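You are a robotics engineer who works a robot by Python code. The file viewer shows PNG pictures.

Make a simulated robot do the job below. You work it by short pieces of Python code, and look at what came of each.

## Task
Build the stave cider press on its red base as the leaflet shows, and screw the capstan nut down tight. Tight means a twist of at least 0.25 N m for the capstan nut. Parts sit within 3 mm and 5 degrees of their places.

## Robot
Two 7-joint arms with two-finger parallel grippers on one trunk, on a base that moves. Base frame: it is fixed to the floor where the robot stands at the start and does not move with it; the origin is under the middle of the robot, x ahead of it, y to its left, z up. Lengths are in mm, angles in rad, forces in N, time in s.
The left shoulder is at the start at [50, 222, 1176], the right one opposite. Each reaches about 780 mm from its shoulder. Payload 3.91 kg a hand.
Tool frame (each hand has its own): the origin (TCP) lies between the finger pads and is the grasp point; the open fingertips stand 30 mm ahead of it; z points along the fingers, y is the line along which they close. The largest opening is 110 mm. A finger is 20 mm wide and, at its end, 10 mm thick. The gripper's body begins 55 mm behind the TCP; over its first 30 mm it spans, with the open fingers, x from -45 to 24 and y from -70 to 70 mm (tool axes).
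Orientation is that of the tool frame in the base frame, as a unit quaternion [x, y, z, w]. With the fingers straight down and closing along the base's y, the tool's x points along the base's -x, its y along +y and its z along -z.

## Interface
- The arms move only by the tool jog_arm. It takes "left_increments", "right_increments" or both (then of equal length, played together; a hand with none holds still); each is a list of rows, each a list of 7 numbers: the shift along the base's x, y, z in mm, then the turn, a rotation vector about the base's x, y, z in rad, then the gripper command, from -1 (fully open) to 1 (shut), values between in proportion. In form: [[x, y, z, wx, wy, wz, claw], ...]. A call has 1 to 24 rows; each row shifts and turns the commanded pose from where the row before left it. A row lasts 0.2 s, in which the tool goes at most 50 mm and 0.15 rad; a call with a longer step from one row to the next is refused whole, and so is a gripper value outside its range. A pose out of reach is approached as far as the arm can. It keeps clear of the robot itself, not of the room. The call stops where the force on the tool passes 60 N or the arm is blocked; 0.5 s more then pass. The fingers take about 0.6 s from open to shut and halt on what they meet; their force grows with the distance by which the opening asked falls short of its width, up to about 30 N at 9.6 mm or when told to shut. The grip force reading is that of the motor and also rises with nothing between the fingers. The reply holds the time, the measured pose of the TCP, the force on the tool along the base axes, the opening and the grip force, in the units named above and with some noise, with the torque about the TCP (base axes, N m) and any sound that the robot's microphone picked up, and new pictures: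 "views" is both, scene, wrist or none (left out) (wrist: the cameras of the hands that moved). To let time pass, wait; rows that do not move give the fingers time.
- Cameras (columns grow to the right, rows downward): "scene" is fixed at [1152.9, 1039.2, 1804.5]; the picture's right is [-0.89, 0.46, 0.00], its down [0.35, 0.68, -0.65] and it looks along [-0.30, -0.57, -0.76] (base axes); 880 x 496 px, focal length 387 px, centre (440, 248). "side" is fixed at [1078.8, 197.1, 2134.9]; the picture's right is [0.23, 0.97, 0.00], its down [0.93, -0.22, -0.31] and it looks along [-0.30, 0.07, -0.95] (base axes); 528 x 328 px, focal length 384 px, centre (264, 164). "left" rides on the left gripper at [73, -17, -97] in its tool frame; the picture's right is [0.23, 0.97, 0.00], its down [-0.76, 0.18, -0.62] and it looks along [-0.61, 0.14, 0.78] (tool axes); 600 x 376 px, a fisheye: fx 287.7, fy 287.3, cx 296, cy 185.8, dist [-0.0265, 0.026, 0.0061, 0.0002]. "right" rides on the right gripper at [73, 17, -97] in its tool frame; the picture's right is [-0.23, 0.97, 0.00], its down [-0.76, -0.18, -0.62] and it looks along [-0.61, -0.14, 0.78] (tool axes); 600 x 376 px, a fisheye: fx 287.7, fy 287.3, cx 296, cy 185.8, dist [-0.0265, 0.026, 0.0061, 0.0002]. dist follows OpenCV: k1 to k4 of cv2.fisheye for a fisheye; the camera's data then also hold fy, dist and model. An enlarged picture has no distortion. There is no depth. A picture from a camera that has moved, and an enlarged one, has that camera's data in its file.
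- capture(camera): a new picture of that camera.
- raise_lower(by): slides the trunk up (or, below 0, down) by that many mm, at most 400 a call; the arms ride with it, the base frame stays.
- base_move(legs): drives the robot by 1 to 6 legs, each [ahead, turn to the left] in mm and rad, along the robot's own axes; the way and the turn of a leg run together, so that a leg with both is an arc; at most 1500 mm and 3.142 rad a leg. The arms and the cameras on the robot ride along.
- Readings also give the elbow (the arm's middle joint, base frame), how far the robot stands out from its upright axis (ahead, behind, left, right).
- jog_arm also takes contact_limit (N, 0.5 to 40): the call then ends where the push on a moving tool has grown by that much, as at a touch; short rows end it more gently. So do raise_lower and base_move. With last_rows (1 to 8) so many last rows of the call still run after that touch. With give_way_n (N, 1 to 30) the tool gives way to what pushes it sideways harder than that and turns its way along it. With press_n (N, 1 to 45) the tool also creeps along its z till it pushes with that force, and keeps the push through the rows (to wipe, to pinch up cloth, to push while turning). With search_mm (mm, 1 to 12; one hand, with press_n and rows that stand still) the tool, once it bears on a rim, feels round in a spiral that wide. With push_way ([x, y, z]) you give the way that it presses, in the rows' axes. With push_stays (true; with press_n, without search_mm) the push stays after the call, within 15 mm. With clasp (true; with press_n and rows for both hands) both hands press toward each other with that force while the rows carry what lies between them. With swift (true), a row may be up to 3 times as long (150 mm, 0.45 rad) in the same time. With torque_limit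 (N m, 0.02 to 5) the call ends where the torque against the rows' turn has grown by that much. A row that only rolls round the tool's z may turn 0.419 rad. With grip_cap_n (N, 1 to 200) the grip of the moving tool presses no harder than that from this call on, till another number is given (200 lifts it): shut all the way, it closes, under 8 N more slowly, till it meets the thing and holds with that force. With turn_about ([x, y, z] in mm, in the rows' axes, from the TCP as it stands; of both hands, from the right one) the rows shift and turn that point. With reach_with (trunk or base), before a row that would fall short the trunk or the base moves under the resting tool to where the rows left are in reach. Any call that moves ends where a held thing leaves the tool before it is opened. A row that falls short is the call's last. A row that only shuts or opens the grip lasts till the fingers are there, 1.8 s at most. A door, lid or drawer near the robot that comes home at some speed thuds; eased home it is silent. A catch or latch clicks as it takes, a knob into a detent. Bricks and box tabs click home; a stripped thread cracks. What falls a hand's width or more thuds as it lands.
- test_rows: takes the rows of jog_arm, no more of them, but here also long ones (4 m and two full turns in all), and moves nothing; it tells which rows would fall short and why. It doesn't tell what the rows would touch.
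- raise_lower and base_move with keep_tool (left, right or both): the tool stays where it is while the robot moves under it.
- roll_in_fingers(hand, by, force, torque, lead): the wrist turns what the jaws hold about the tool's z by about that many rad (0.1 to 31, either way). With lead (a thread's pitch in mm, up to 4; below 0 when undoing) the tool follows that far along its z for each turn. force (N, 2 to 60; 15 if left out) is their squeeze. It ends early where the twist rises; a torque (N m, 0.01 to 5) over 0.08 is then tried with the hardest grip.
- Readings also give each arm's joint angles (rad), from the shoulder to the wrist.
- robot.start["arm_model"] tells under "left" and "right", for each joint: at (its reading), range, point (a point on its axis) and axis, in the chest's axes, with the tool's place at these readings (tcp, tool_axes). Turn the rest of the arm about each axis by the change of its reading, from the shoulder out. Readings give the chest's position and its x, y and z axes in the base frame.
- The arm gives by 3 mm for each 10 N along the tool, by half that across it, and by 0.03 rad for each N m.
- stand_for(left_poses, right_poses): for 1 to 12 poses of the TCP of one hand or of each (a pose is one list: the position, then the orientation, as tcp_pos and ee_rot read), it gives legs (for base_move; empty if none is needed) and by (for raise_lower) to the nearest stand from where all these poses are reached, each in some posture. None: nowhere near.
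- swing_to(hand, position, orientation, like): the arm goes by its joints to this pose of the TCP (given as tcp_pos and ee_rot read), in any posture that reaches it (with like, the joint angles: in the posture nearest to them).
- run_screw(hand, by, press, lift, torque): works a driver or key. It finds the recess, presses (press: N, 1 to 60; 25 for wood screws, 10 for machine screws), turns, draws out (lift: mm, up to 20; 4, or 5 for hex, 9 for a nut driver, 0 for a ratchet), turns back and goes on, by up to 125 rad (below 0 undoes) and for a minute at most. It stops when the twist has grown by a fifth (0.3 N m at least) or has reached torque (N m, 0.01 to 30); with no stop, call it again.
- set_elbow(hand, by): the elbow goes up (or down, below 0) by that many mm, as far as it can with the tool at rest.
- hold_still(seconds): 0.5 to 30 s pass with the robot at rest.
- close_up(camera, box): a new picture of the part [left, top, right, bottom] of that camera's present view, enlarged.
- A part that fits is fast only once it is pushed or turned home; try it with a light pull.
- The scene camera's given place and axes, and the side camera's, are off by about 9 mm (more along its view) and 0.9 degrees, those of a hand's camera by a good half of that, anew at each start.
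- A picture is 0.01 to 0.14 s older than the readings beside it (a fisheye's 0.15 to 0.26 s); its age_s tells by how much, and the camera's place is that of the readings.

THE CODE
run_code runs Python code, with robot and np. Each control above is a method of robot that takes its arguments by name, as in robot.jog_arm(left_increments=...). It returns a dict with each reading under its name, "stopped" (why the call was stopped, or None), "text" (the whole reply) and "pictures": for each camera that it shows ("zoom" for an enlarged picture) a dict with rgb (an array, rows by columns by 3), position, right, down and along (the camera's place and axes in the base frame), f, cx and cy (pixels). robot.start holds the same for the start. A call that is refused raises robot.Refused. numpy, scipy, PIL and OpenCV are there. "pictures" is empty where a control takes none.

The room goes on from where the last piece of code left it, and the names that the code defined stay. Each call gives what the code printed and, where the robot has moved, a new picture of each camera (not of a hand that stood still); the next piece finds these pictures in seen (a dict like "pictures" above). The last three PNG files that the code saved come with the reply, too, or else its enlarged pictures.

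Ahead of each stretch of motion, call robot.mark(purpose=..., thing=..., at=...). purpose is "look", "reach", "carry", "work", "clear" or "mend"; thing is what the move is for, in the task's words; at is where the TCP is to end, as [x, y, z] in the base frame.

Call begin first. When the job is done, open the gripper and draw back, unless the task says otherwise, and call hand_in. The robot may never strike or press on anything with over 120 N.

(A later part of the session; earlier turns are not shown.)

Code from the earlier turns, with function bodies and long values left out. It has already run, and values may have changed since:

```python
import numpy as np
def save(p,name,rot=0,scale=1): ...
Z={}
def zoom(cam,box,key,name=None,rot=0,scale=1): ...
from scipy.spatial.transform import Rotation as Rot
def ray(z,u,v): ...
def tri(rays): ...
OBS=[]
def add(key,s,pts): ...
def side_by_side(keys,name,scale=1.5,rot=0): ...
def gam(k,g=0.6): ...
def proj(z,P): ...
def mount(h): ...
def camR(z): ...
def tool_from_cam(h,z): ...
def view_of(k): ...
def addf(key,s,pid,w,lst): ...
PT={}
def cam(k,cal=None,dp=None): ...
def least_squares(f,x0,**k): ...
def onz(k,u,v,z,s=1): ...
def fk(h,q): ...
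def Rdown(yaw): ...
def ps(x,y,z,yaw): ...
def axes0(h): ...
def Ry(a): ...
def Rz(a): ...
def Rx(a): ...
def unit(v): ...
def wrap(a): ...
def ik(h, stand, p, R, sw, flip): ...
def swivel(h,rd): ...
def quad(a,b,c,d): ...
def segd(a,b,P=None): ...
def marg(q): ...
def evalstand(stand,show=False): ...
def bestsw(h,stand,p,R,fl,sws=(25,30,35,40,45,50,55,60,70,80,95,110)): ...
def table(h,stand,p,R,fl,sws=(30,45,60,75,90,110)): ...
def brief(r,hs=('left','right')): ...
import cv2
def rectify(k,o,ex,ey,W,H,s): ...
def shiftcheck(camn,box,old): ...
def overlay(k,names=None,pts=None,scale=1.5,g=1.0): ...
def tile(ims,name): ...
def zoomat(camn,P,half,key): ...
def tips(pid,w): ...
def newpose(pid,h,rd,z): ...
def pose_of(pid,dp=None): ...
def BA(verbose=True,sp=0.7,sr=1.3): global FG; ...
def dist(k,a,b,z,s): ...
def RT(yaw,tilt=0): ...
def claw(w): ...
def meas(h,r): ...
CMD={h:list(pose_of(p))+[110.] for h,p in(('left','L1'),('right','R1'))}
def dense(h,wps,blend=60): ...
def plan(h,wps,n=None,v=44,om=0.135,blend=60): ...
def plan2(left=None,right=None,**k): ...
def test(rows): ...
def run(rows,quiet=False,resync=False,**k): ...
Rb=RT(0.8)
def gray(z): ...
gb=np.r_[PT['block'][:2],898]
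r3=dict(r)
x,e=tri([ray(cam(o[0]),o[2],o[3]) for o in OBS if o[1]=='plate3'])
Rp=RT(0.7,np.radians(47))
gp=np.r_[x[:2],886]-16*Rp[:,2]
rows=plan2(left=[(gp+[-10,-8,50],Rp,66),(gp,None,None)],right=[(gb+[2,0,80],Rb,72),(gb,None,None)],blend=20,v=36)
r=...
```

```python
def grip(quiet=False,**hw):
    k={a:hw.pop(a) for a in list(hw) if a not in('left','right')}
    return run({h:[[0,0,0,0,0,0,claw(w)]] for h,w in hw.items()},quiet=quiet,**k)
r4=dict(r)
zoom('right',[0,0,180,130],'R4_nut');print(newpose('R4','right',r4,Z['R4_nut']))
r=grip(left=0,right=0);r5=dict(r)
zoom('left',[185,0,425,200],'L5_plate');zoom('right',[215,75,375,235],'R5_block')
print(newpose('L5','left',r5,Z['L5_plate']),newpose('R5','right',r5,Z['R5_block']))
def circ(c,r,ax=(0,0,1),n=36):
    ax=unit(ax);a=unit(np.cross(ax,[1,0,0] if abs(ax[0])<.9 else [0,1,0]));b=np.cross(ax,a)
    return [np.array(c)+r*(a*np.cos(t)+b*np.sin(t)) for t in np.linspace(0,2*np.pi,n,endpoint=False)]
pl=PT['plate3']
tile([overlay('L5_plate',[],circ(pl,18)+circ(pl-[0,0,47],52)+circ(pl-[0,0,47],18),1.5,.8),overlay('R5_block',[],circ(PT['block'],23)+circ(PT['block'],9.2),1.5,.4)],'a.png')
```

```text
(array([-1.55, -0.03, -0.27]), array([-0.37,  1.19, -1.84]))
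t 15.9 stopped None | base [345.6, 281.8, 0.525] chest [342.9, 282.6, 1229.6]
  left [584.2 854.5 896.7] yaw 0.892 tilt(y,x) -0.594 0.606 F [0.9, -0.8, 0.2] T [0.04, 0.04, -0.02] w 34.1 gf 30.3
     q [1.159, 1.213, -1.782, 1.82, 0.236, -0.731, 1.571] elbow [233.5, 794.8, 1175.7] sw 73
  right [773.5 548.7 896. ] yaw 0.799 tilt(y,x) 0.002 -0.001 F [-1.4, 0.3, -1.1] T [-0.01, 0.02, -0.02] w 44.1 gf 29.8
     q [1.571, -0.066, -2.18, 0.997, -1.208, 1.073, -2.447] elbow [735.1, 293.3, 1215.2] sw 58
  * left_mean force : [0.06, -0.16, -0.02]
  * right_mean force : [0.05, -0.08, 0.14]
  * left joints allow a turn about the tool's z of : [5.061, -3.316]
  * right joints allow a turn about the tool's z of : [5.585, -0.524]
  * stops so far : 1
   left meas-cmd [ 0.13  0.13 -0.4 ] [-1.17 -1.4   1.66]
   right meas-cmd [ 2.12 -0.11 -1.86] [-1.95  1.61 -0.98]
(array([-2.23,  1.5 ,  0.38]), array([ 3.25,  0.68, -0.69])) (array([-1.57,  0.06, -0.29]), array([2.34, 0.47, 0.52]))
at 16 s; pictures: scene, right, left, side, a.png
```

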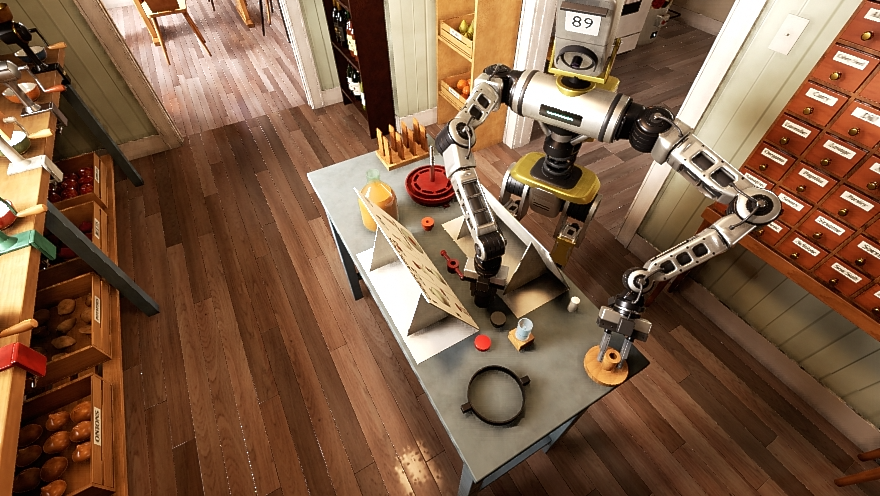

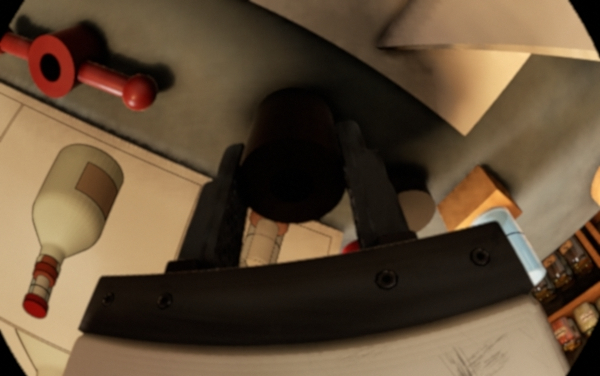

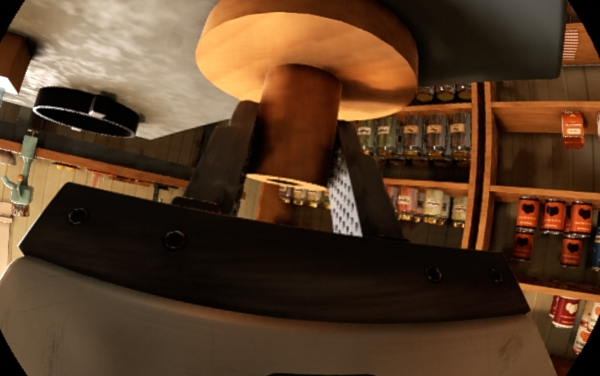

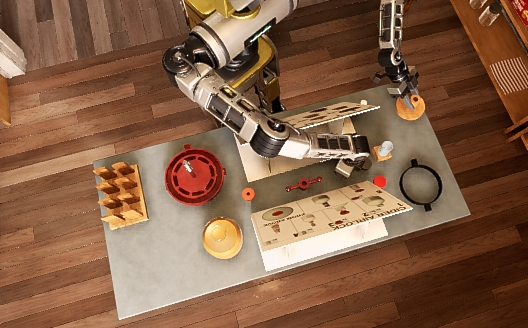

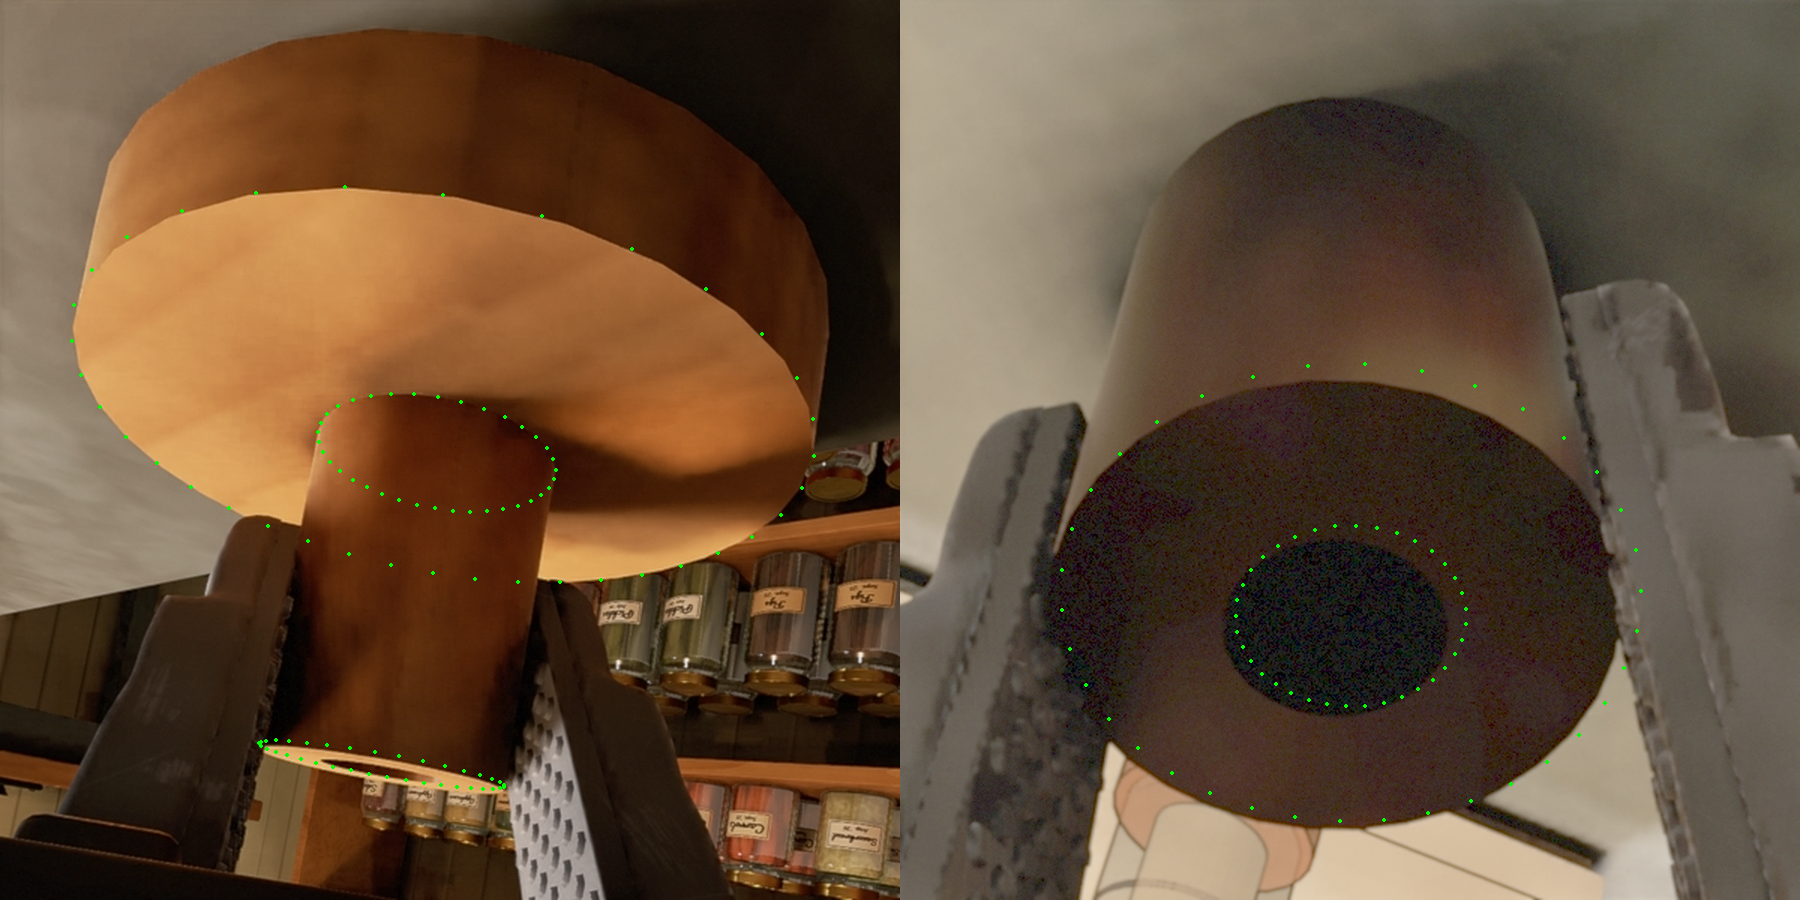

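```python
p,R=pose_of('L5');PLT=R.T@(pl-p);PLA=R.T@np.array([0,0,1.]);print('plate top in tool',PLT,PLA)
p,R=pose_of('R5');BLT=R.T@(onz('R5_block',436,627,PT['block'][2],1.5)-p);print('block top in tool',BLT)
CMD['right'][0]=CMD['right'][0]+np.array([1.,0,-.9])
rows=plan2(left=[(gp+[0,0,50],Rp,0),((590,820,1190),Rp,0),((665,640,1200),RT(0.55,np.radians(47)),0)],right=[((776,549,1200),Rb,0),((765,380,1205),RT(0.8),0)],blend=60,v=40)
if test(rows):
    robot.mark(purpose='carry',thing='pressing plate (left hand) and spacer block (right hand) to the screw of the red base',at=[676,57,942])
    r=run(rows)
    print(r['left_gripper_width'],r['right_gripper_width'])
    if not r['stopped']:
        r=robot.base_move(legs=[[-20,-0.83]]);brief(r)
```

```text
plate top in tool [-12.72  -0.04   3.89] [-0.73 -0.   -0.68]
block top in tool [ 1.07  0.25 -0.7 ]
14 rows: every row is in reach
t 19.3 stopped None | base [345.6, 281.8, 0.525] chest [343.0, 282.8, 1229.6]
  left [ 666.8  638.8 1199.6] yaw 0.740 tilt(y,x) -0.676 0.515 F [-0.1, 0.5, -0.8] T [-0.01, 0.0, 0.01] w 34.1 gf 30.2
     q [1.843, 0.81, -1.484, 2.218, 1.073, -1.566, 1.421] elbow [357.5, 781.8, 1293.0] sw 88
  right [ 762.9  380.5 1206.6] yaw 0.797 tilt(y,x) 0.002 -0.001 F [0.5, 0.3, -0.5] T [0.03, 0.0, 0.02] w 44.1 gf 30.0
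     q [2.29, 0.562, -1.953, 1.728, -0.977, 1.531, -2.381] elbow [743.4, 91.2, 1396.1] sw 65
  * left joints allow a turn about the tool's z of : [4.538, -1.92]
  * right joints allow a turn about the tool's z of : [5.76, -0.698]
  * stops so far : 1
   left meas-cmd [ 1.16 -0.49 -0.55] [-1.08 -5.99  3.06]
   right meas-cmd [-1.82  0.96  1.01] [-1.07  1.95 -3.06]
34.1 44.1
t 22.2 stopped None | base [319.8, 283.1, -0.312] chest [322.2, 279.4, 1229.6]
  left [ 803.6  280.9 1199.1] yaw -0.405 tilt(y,x) -0.781 -0.296 F [0.2, -0.5, -0.1] T [0.06, 0.02, 0.0] w 34.1 gf 30.3
     q [1.841, 0.808, -1.482, 2.218, 1.077, -1.567, 1.419] elbow [701.7, 606.5, 1290.5] sw 88
  right [ 677.    33.6 1205.5] yaw -0.038 tilt(y,x) 0.000 -0.000 F [0.7, -0.2, 0.5] T [-0.01, 0.0, -0.01] w 44.1 gf 30.1
     q [2.288, 0.562, -1.951, 1.728, -0.979, 1.531, -2.379] elbow [451.5, -147.0, 1394.6] sw 65
  * stops so far : 1
at 22 s; pictures: scene, right, left, side
```

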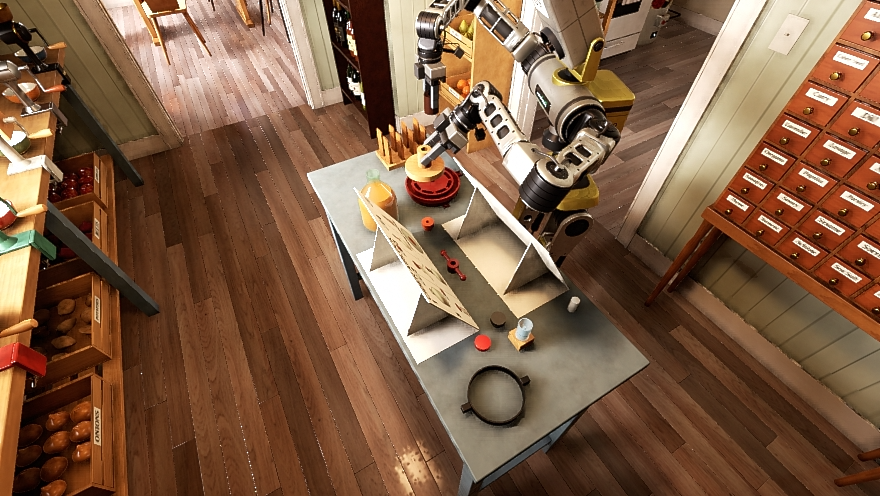

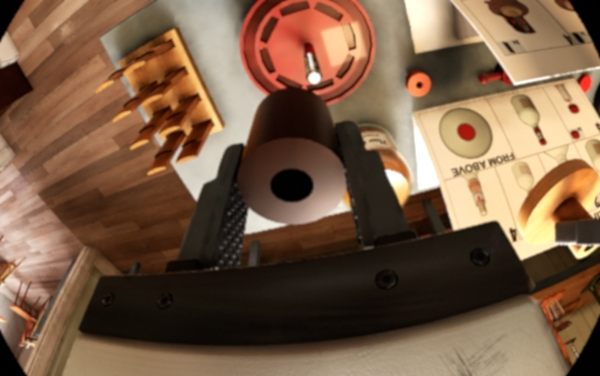

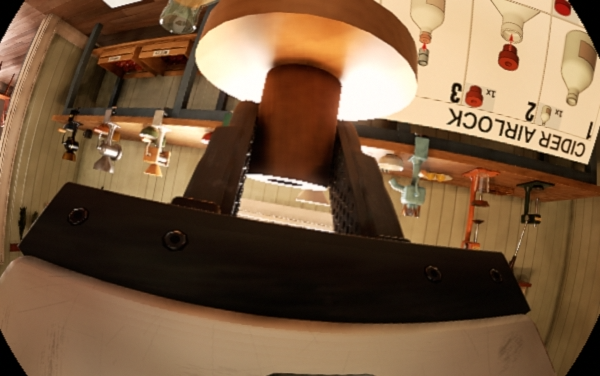

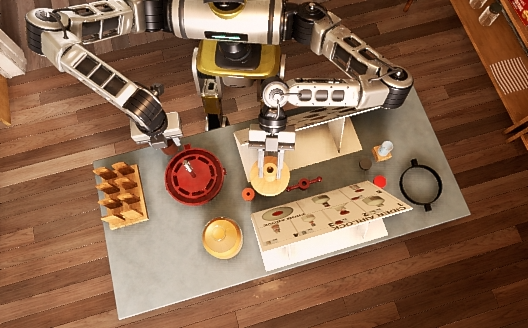

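```python
r6=dict(r);CUR=3
zoom('right',[238,0,378,110],'R6_base');zoom('right',[85,25,235,180],'R6_rack');zoom('right',[215,75,375,235],'R6_block');zoom('left',[185,0,425,200],'L6_plate')
print(newpose('L6','left',r6,Z['L6_plate']),newpose('R6','right',r6,Z['R6_base']))
for h,pid in(('left','L6'),('right','R6')):CMD[h][0],CMD[h][1]=pose_of(pid)
def stand_of(r):
    a=np.array(r['chest axes']);return tuple(r['chest position'])+(np.arctan2(a[0,1],a[0,0]),)
st=stand_of(r6);print(st)
for az in(-0.1,-0.35,-0.6):
    Rl=RT(az,np.radians(47));print(az);table('left',st,np.r_[PT['screwtop'][:2],948]-Rl@PLT,Rl,-1,(60,75,90,105))
tile([overlay('R6_base',g=.9),overlay('R6_rack',g=.7)],'a.png')
p,R=pose_of('L6');c=p+R@PLT;a=R@PLA;p2,R2=pose_of('R6');c2=p2+R2@BLT
tile([overlay('L6_plate',[],circ(c,18,a)+circ(c-47*a,52,a)+circ(c-47*a,18,a)+circ(c-62*a,52,a),1.5,.9),overlay('R6_block',[],circ(c2,23)+circ(c2,9.2)+circ(c2-[0,0,56],23),1.5,.6)],'b.png')
```

```text
(array([ 0.21,  0.85, -0.48]), array([-1.03, -1.67, -1.47])) (array([-2.12, -0.16,  0.34]), array([ 0.76, -2.11, -1.28]))
(322.2, 279.4, 1229.6, np.float64(-0.3106820627181479))
-0.1
   sw 60 upper 140 fore 115 m 0.02 j2 [ 1.64 -0.38 -2.17  1.54  0.97 -1.46  2.34] [ 656.  273. 1237.]
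   sw 75 upper 94 fore 85 m 0.11 j2 [ 1.47 -0.29 -2.03  1.54  0.79 -1.61  2.23] [ 671.  293. 1194.]
   sw 90 upper 50 fore 50 m 0.18 j2 [ 1.3  -0.22 -1.88  1.54  0.59 -1.73  2.09] [ 673.  311. 1148.]
   sw 105 upper 27 fore 27 m 0.20 j6 [ 1.13 -0.18 -1.73  1.54  0.37 -1.81  1.92] [ 662.  326. 1102.]
-0.35
   sw 60 upper 142 fore 103 m 0.12 j2 [ 1.66 -0.28 -2.18  1.69  0.8  -1.35  2.25] [ 676.  296. 1243.]
   sw 75 upper 95 fore 75 m 0.22 j2 [ 1.49 -0.18 -2.04  1.69  0.65 -1.48  2.1 ] [ 690.  320. 1197.]
   sw 90 upper 45 fore 41 m 0.30 j2 [ 1.31 -0.1  -1.89  1.69  0.49 -1.59  1.93] [ 691.  342. 1148.]
   sw 105 upper 12 fore 12 m 0.34 j6 [ 1.12 -0.06 -1.73  1.69  0.3  -1.67  1.75] [ 679.  359. 1098.]
-0.6
   sw 60 upper 144 fore 89 m 0.24 j2 [ 1.67 -0.17 -2.2   1.81  0.62 -1.21  2.13] [ 695.  325. 1247.]
   sw 75 upper 98 fore 64 m 0.34 j2 [ 1.5  -0.06 -2.06  1.81  0.52 -1.32  1.95] [ 708.  352. 1199.]
   sw 90 upper 48 fore 33 m 0.42 j2 [ 1.31  0.02 -1.89  1.81  0.4  -1.41  1.76] [ 707.  376. 1147.]
   sw 105 upper 4 fore 6 m 0.47 j2 [ 1.12  0.07 -1.72  1.81  0.27 -1.48  1.56] [ 692.  395. 1096.]
at 22 s; pictures: a.png, b.png
```

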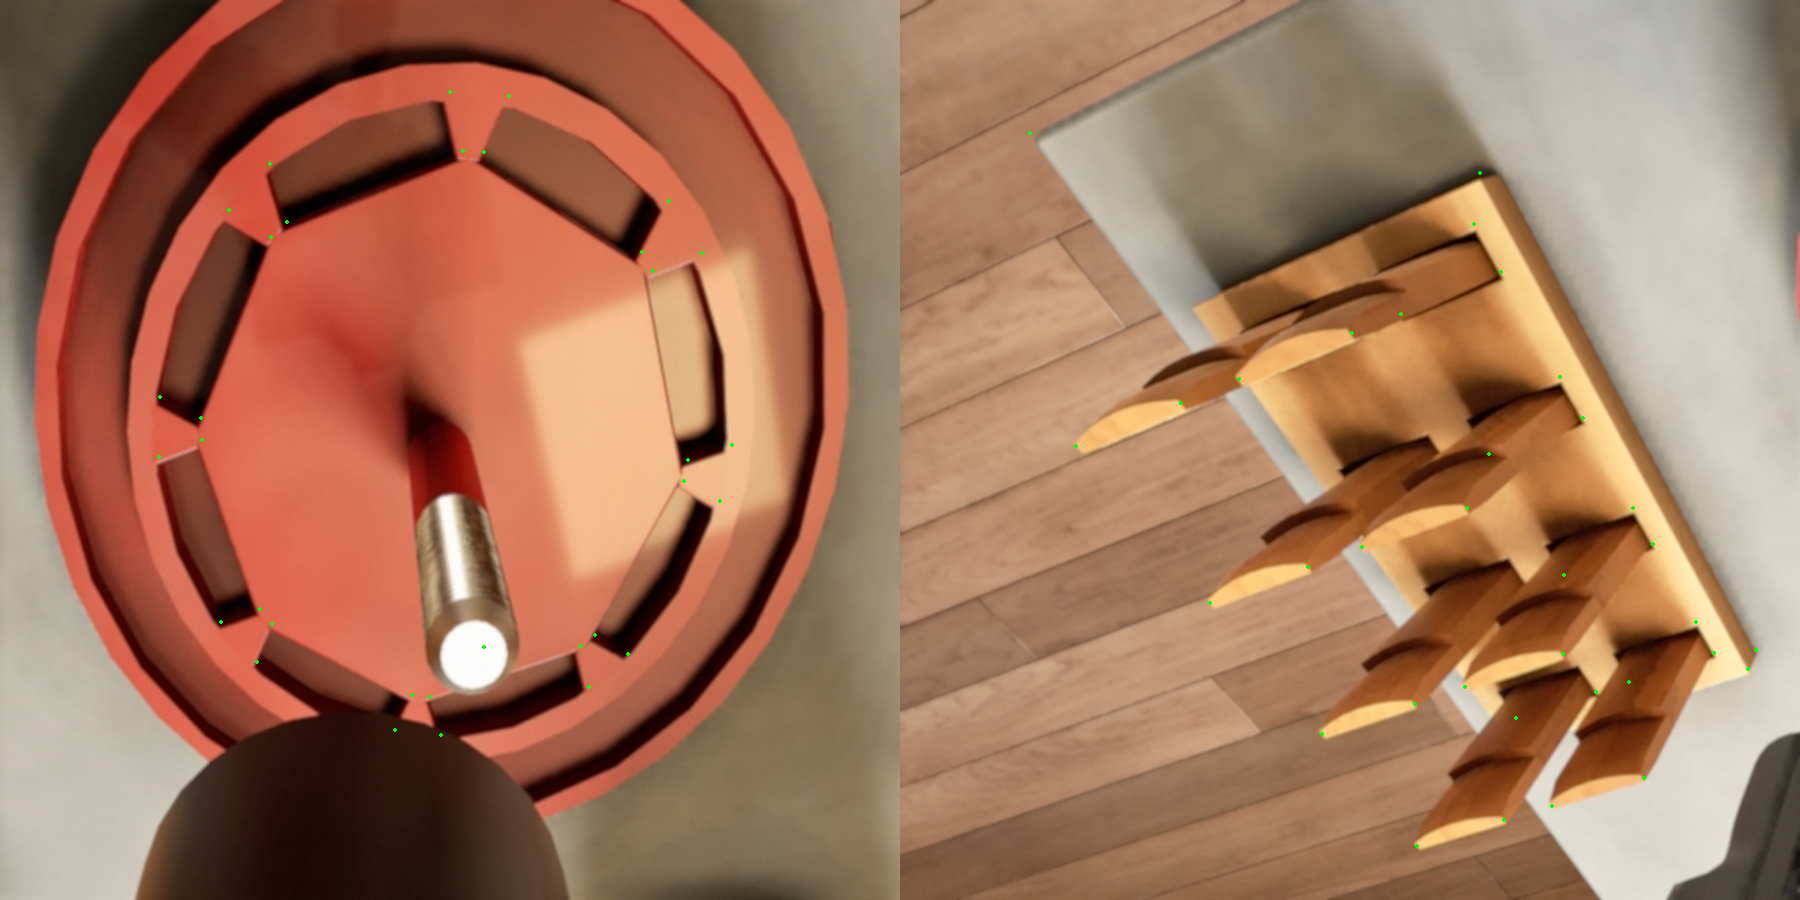

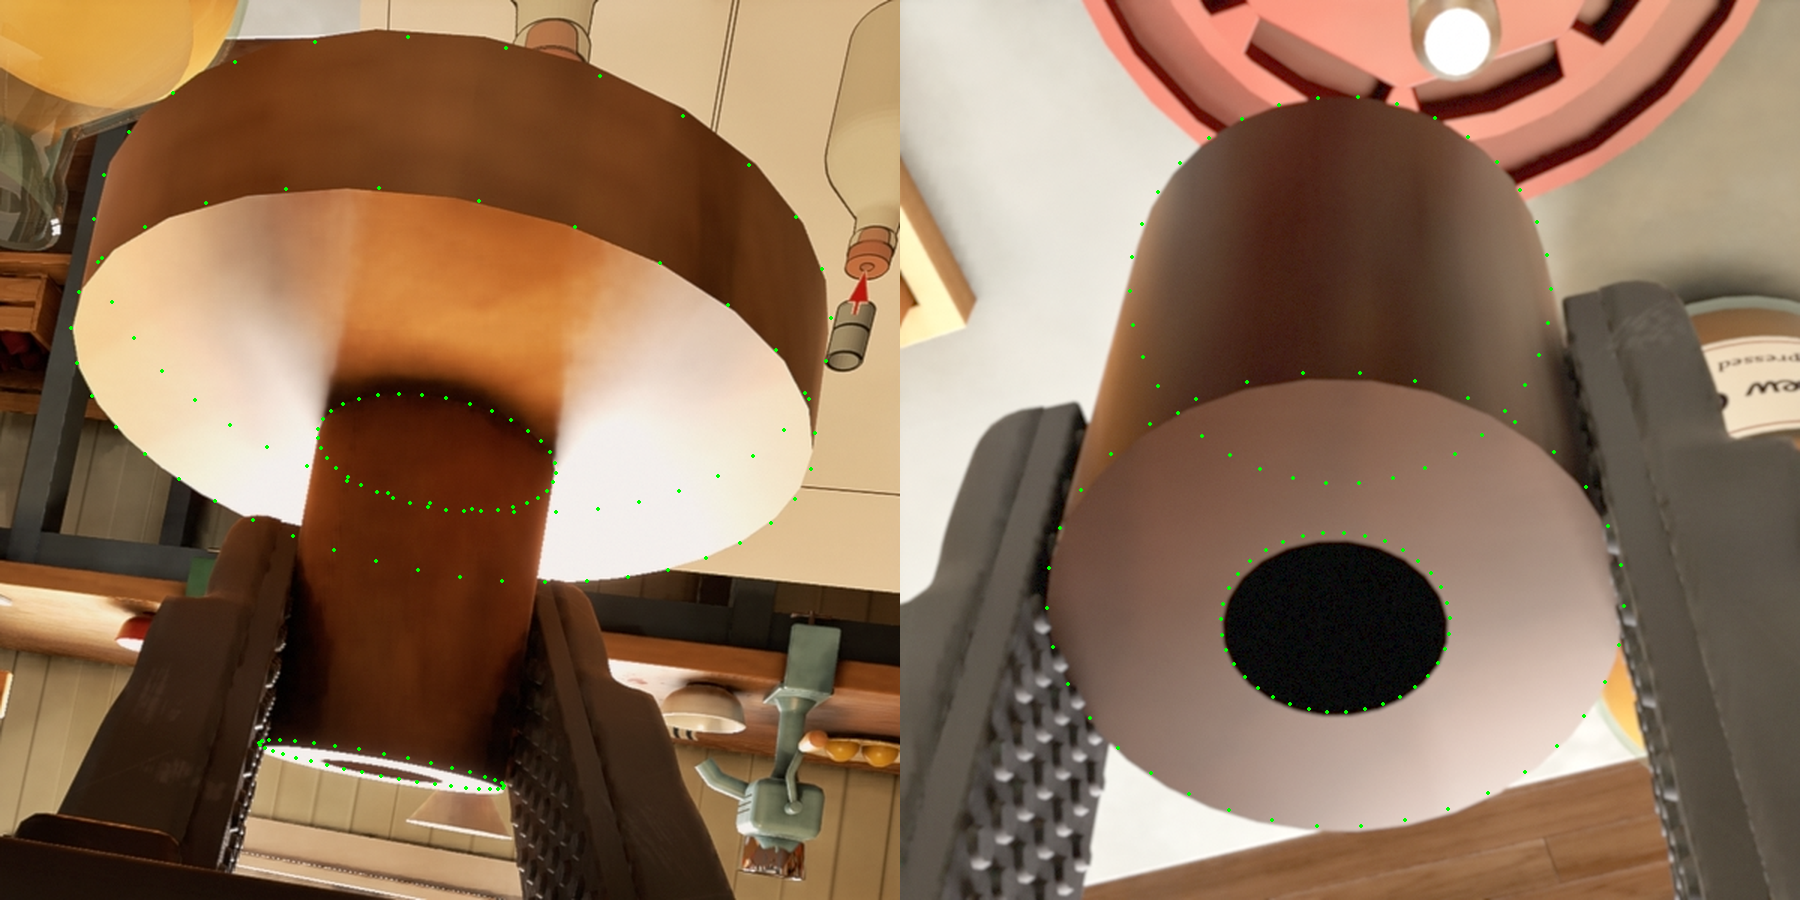

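```python
add('R6_base',1.5,{'screwtop':(473,654),'s4ob':(266,172),'s4ib':(283,231),'s4oa':(443,101),'s4ia':(457,160),'s3ib':(479,161),'s3ob':(502,106),'s3oa':(662,210),'s3ia':(636,261),'s2ib':(647,279),'s2ob':(696,261),'s2oa':(726,451),'s2ia':(682,466),
's1ib':(678,487),'s1ob':(714,507),'s1oa':(623,659),'s1ia':(590,640),'s0ib':(576,651),'s0ob':(585,692),'s7ia':(268,627),'s7oa':(253,666),'s6ib':(256,613),'s6ob':(217,626),'s6ia':(197,447),'s6oa':(155,463),'s5ib':(197,424),'s5ob':(155,403),'s5oa':(224,219),'s5ia':(267,245)})
add('R6_rack',1.5,{'tabNR':(138,143),'rackNP':(582,181),'rackFP':(848,671),'t00p':(454,339),'t00m':(343,386),'t01p':(285,410),'t01m':(181,453),'t10p':(568,513),'t10m':(465,552),'t11p':(410,572),'t11m':(313,607),'t20p':(664,657),'t20m':(567,690),'t21p':(516,707),'t21m':(424,738),'t30p':(745,779),'t30m':(653,807),'t31p':(605,822),'t31m':(518,848),'h00p':(602,279),'h00po':(576,231),'h10p':(683,423),'h10po':(660,383),'h20p':(752,548),'h20po':(733,513),'h30p':(814,655),'h30po':(796,626)})
BA()
def basefit():
    I=np.array([PT['s%di%s'%(k,s)] for k in range(8) for s in 'ab']);O=np.array([PT['s%do%s'%(k,s)] for k in range(8) for s in 'ab']);c=(I.mean(0)+O.mean(0))/2
    ang=np.mean([wrap(np.arctan2(*((I[2*k]+I[2*k+1]+O[2*k]+O[2*k+1])/4-c)[1::-1])-k*np.pi/4) for k in range(8)])
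    L=np.array([[Rz(-ang-(j//2)*np.pi/4)@(X[j]-c) for j in range(16)] for X in(I,O)])
    print('base',c,'ang',round(ang,4),'inner r',L[0,:,0].mean(),'outer r',L[1,:,0].mean(),'half w',np.abs(L[:,:,1]).mean(),'screw',PT['screwtop']);return c,ang
BC,BANG=basefit()
def place_R(az,axis_tool,tilt=0):
    R=RT(az,tilt);a=R@axis_tool;return Rot.from_rotvec(np.cross(a,[0,0,1])).as_matrix()@R
Rl=place_R(-0.3,PLA,np.radians(47));ST=PT['screwtop'].copy()
over=ST+[0,0,62+14]-Rl@PLT
rows=plan2(left=[(over+[8,20,78],Rl,0),(over,Rl,0)],right=[((700,-125,1180),RT(-0.15),0),((700,-135,1110),RT(-0.2),0)],blend=50,v=36)
if test(rows):
    robot.mark(purpose='carry',thing='pressing plate onto the screw',at=(np.r_[ST[:2],948]-Rl@PLT).round().tolist())
    r=robot.set_elbow(hand='left',by=110);brief(r,['left'])
    r=run(rows);r7=dict(r)
    zoom('left',[185,0,425,200],'L7_plate');zoom('right',[370,0,560,170],'R7_base');zoomat('scene',ST+[0,0,0],45,'sc_7')
    print(newpose('L7','left',r7,Z['L7_plate']),newpose('R7','right',r7,Z['R7_base']))
    p,R=pose_of('L7');c=p+R@PLT;a=R@PLA;pp=circ(c,18,a)+circ(c-47*a,52,a)+circ(c-62*a,52,a);print(c,a)
    overlay('R7_base',pts=pp,g=.8).save('a.png');overlay('sc_7',pts=pp,scale=2).save('b.png')
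```

```text
scene [ 0.76 -3.88 -8.08 -1.91 -3.77 10.16] +- [2.06 1.89 1.32 0.62 0.93 1.68]
side [ -7.15   3.36  -8.68  -2.2  -13.09   0.31] +- [1.79 1.6  1.72 1.02 1.36 1.7 ]
left [-9.85  4.31  3.24  3.58 -8.54  2.29] +- [0.24 0.23 0.49 1.18 1.42 1.08]
right [ 0.2   2.05  3.52  1.89 -3.36  1.67] +- [0.22 0.21 0.49 0.96 1.12 1.1 ]
L0 [0.72 0.01 0.39 0.91 0.04 0.95]
R0 [-0.71 -0.02  0.82  0.28 -0.42 -0.3 ]
L1 [-0.08 -0.38 -0.63 -1.3  -1.46  0.14]
R1 [ 0.09  0.38  0.35  0.32 -1.2  -0.37]
L2 [ 0.18  0.22 -0.87  0.33  0.3   0.1 ]
R2 [-0.39  0.51 -0.4   0.49  0.89 -0.11]
L3 [ 0.31 -0.39 -0.12 -0.08 -0.05 -0.06]
R3 [-0.1  -0.35 -0.65 -0.92  0.32  0.39]
R6 [ 0.02  0.01  1.27 -0.8   0.38 -0.02]
('E', 0) [ 0.88 -1.27 -1.73]
('E', 1) [ 2.47  1.41 -9.12]
('E', 2) [-0.14 -1.   -1.72]
fg [ 9.75  0.84 29.88] {'sd_base': 0.51, 'L0_base': 0.46, 'R0_base': 0.42, 'sc_base': 0.37, 'sc_rack': 0.39, 'sd_rack': 0.38, 'R0_rack': 0.4, 'sd_nut': 0.23, 'sc_mid': 0.41, 'sd_plate': 0.27, 'sc_hoop': 0.29, 'sd_hoop': 0.62, 'sc_base2': 0.52, 'sc_leaf': 0.3, 'sd_leaf': 0.43, 'L1_plate': 0.42, 'L1_hoop': 0.25, 'R1_nut': 0.25, 'R1_base': 0.47, 'R2_block': 0.17, 'L2_far': 0.4, 'L3_plate': 0.08, 'sc_plate3': 0.18, 'R3_block': 0.25, 'R6_base': 0.34, 'R6_rack': 0.34} fing [0.67 1.56 0.42 0.99 0.09 0.22 0.39 0.28 1.15 0.89 1.38 1.39 0.69 0.41 0.88 1.18 0.64 0.93 1.75 0.18 0.71 0.14 0.52 0.32]
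screwtop [ 688.29   50.32 1037.76] sd [0.75 0.74 0.59]
base [688.2   49.91 885.72] ang 0.0508 inner r 55.588530595800634 outer r 66.3680482388287 half w 20.514927445132706 screw [ 688.29   50.32 1037.76]
11 rows: every row is in reach
t 23.8 stopped None | base [319.8, 283.1, -0.312] chest [322.6, 281.4, 1231.1]
  left [ 803.8  280.9 1198.9] yaw -0.401 tilt(y,x) -0.781 -0.292 F [-0.5, -0.3, -1.0] T [-0.02, 0.01, 0.02] w 34.1 gf 30.4
     q [2.407, 0.712, -2.107, 2.218, 1.241, -1.171, 1.595] elbow [652.7, 597.8, 1402.0] sw 61
  * stops so far : 1
t 26.3 stopped None | base [319.8, 283.1, -0.312] chest [323.5, 282.2, 1230.2]
  left [ 678.2   52.8 1108. ] yaw -0.426 tilt(y,x) -0.772 -0.314 F [-0.8, 0.0, -1.3] T [0.02, -0.01, 0.0] w 34.1 gf 30.2
     q [2.178, -0.229, -1.972, 1.794, 1.279, -1.286, 2.119] elbow [639.3, 323.7, 1391.4] sw 45
  right [ 700.4 -134.4 1110.2] yaw -0.194 tilt(y,x) 0.004 0.002 F [-0.3, 0.1, -1.1] T [0.0, 0.03, 0.0] w 44.1 gf 30.2
     q [2.101, 0.826, -2.119, 1.555, -1.213, 1.445, -2.651] elbow [421.3, -201.9, 1330.5] sw 70
  * left joints allow a turn about the tool's z of : [3.142, -1.396]
  * right joints allow a turn about the tool's z of : [5.76, -0.349]
  * stops so far : 1
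   left meas-cmd [ 0.04 -0.23  0.74] [-4.83  0.98 -0.1 ]
   right meas-cmd [ 0.75  0.72 -0.2 ] [2.67 3.5  6.65]
(array([ 1.74, -1.45,  0.32]), array([-0.53,  1.05, -1.32])) (array([-0.69, -0.24,  0.81]), array([-0.56,  0.57, -2.02]))
[ 688.33   50.12 1114.5 ] [0. 0. 1.]
at 26 s; pictures: scene, right, left, side, a.png, b.png
```

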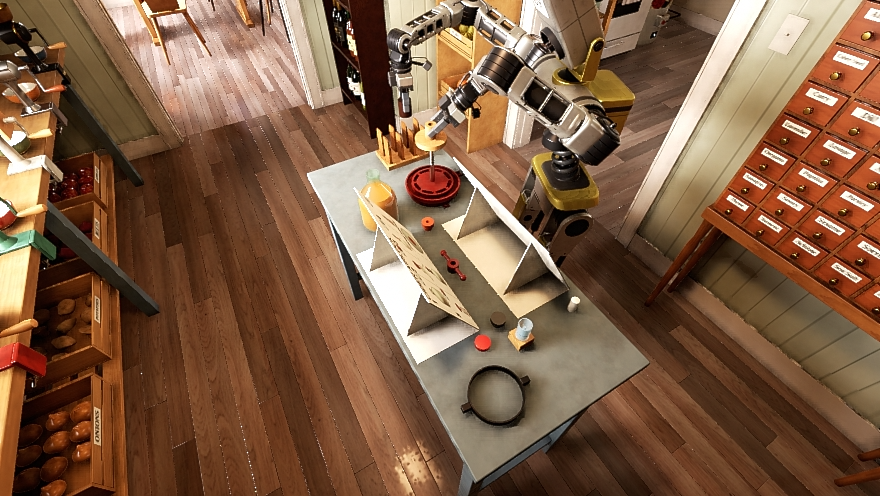

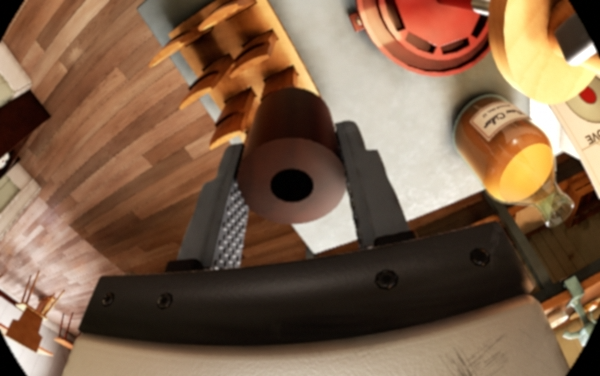

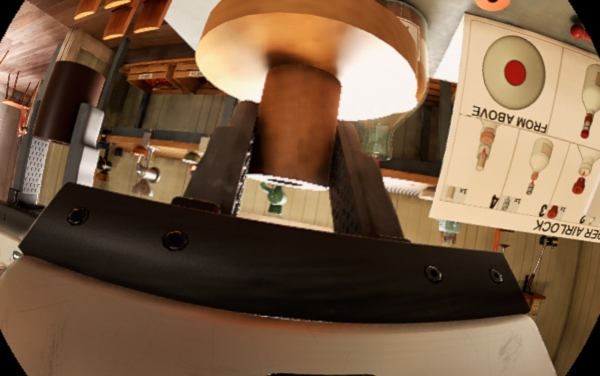

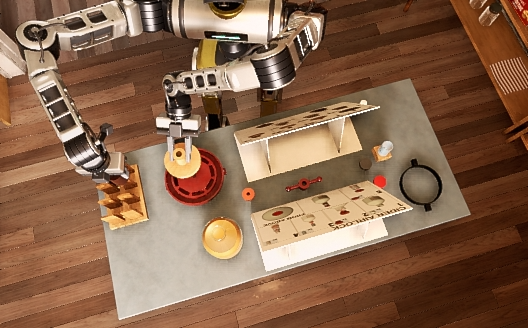

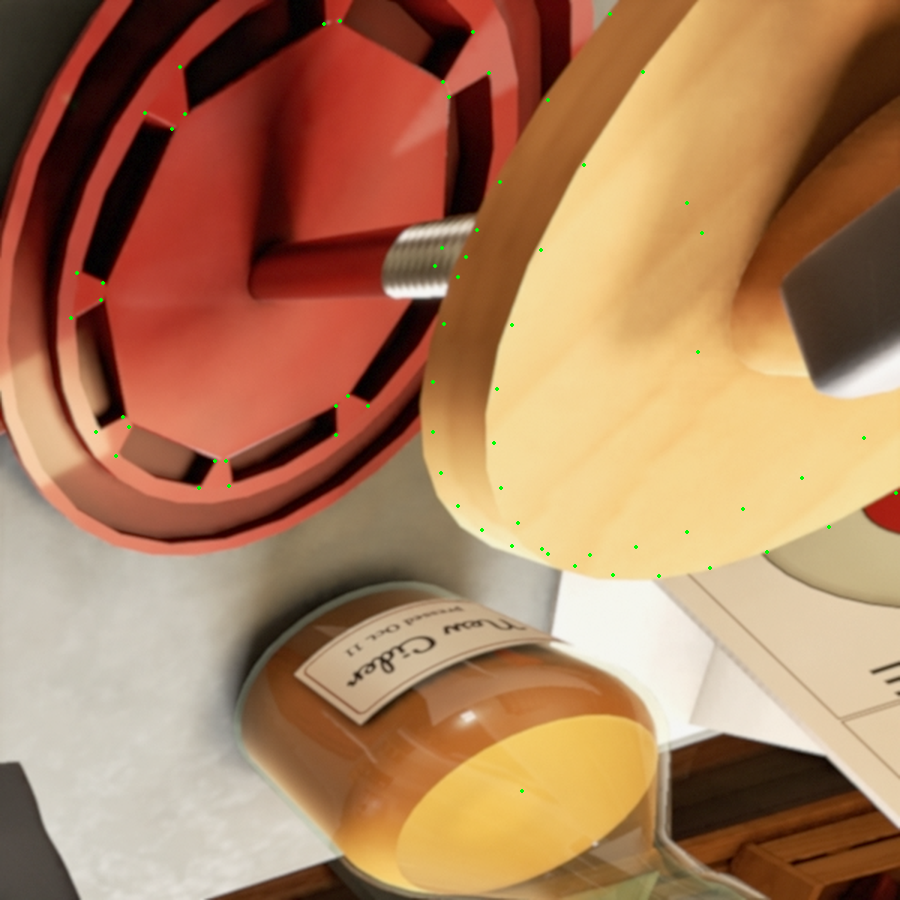

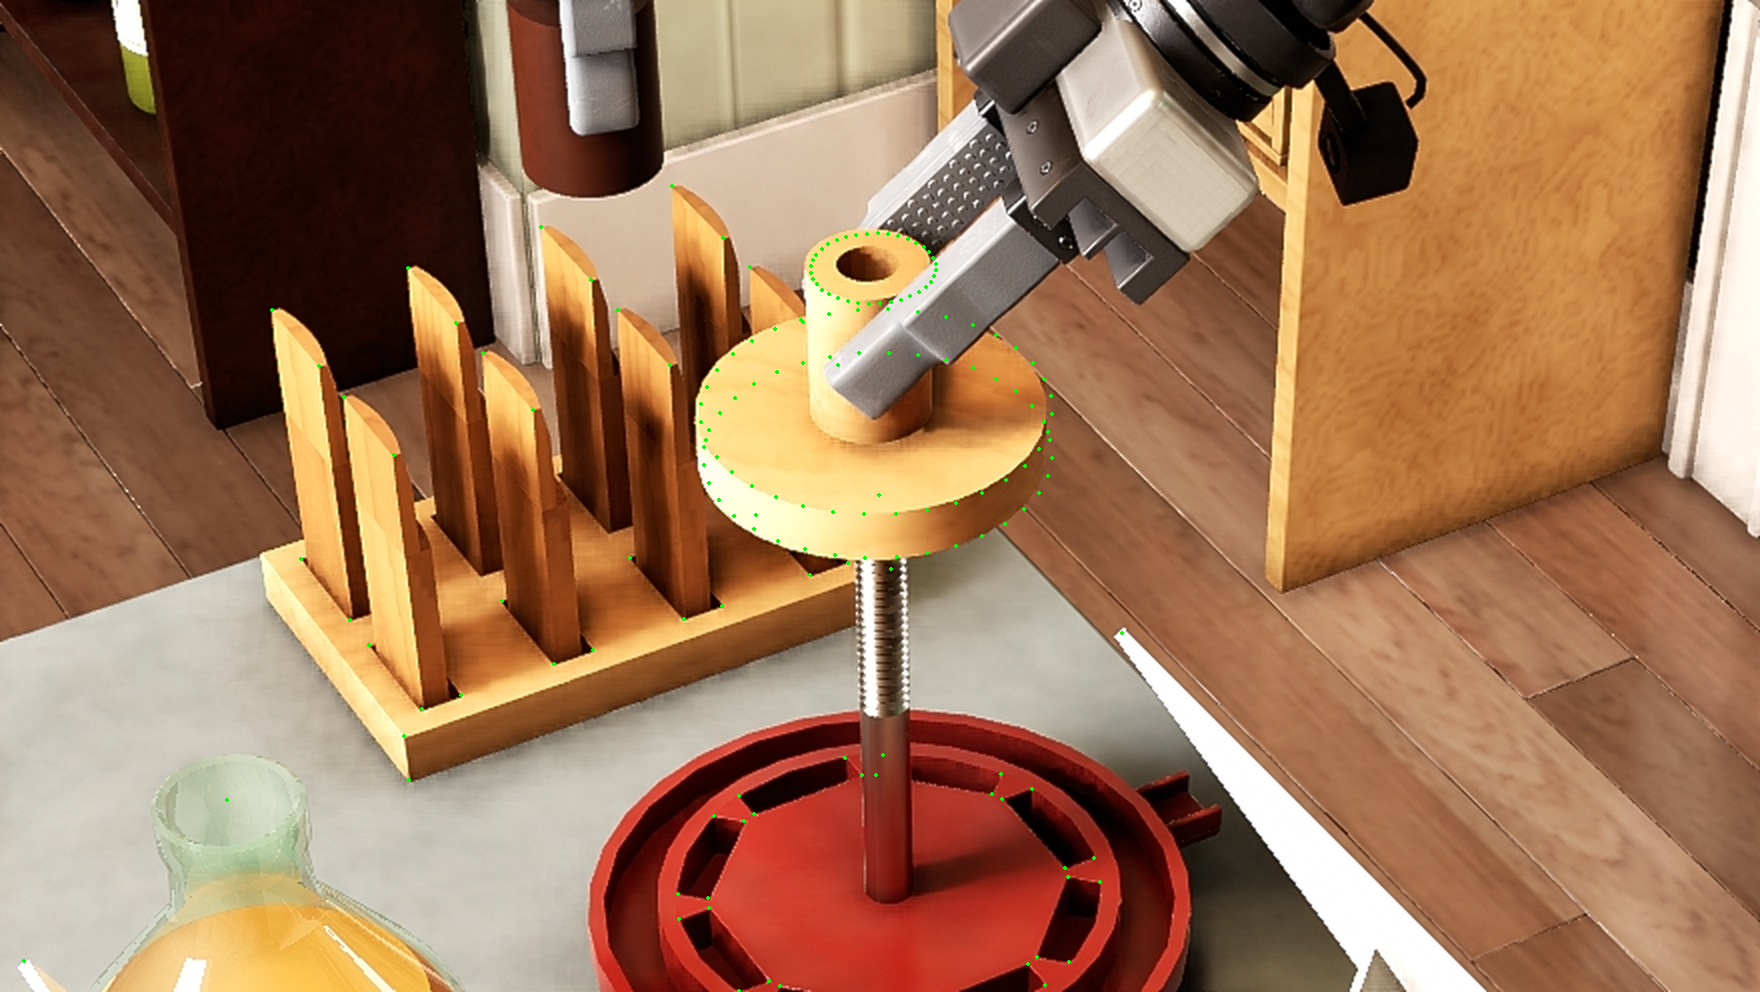

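```python
def line(h,d,n,w=None,rot=(0,0,0)):
    return {h:[list(map(float,np.r_[np.array(d)/n,np.array(rot)/n,claw(CMD[h][2] if w is None else w)]))]*n}
def cat(*rs):return {h:sum((r[h] for r in rs),[]) for h in rs[0]}
r=run(cat(line('left',(-0.6,1.3,-8),2,rot=(0.003,0,0)),line('left',(0,0,-22),5)),contact_limit=8)
```

```text
t 28.2 stopped None | base [319.8, 283.1, -0.312] chest [323.6, 282.2, 1230.3]
  left [ 678.    56.1 1079.3] yaw -0.429 tilt(y,x) -0.777 -0.308 F [0.0, -0.8, -1.5] T [-0.01, -0.04, 0.02] w 34.1 gf 29.5
     q [2.084, -0.243, -2.0, 1.801, 1.19, -1.321, 2.164] elbow [650.8, 315.3, 1363.4] sw 48
  * left joints allow a turn about the tool's z of : [1.745, -1.571]
  * stops so far : 1
   left meas-cmd [0.82 0.88 2.06] [-0.02 -2.71 -1.51]
at 28 s; pictures: scene, left, side
```

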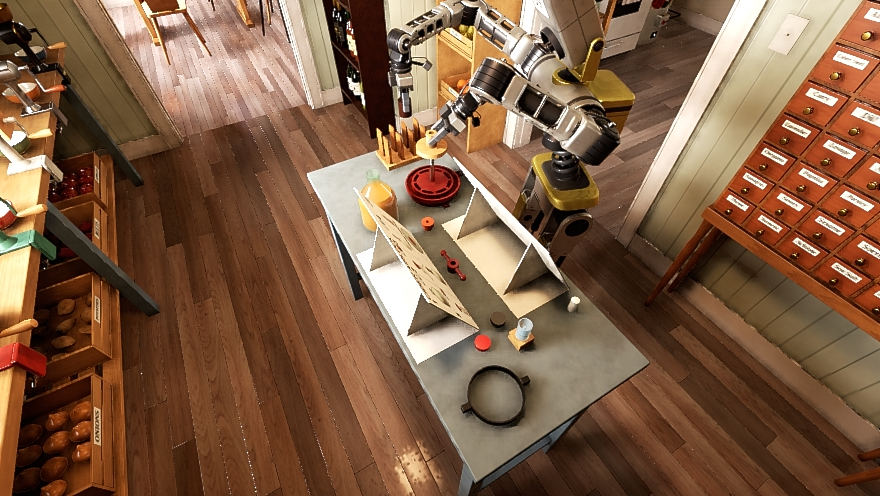

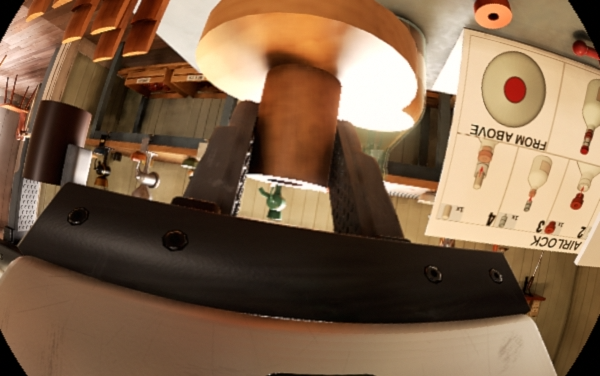

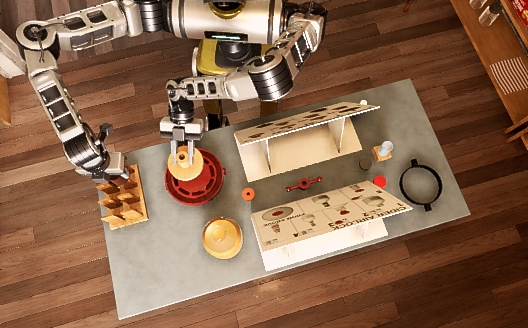

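```python
rows=cat(line('left',(0,-0.3,-125),10),line('left',(0,0,-17),6))
if test(rows): r=run(rows,contact_limit=7)
zoomat('scene',ST+[0,0,-80],45,'sc_8');overlay('sc_8',[],circ(BC,52)+circ(BC+[0,0,15],52)+circ(BC+[0,0,62],18),scale=1.5).save('b.png')
```

```text
16 rows: every row is in reach
t 35.0 stopped stopped in row 16 (left hand): the force on the tool changed by as much as was asked; the commanded pose now lies on the row's line, as far along as the tool got | base [319.8, 283.1, -0.312] chest [323.4, 282.3, 1229.7]
  left [676.6  56.3 942.1] yaw -0.431 tilt(y,x) -0.776 -0.313 F [-0.2, -0.3, 0.9] T [-0.08, -0.03, -0.04] w 34.1 gf 30.0
     q [1.503, -0.216, -2.054, 1.66, 0.693, -1.501, 2.142] elbow [685.1, 311.5, 1200.7] sw 74
  * left joints allow a turn about the tool's z of : [5.236, -1.745]
  * stops so far : 1
  * stopped in row 16 (left hand) : the force on the tool changed by as much as was asked; the commanded pose now lies on the row's line, as far along as the tool got
   left meas-cmd [-0.58  1.27  7.11] [-2.76 -2.65 -2.71]
at 35 s; pictures: scene, left, side, b.png
```

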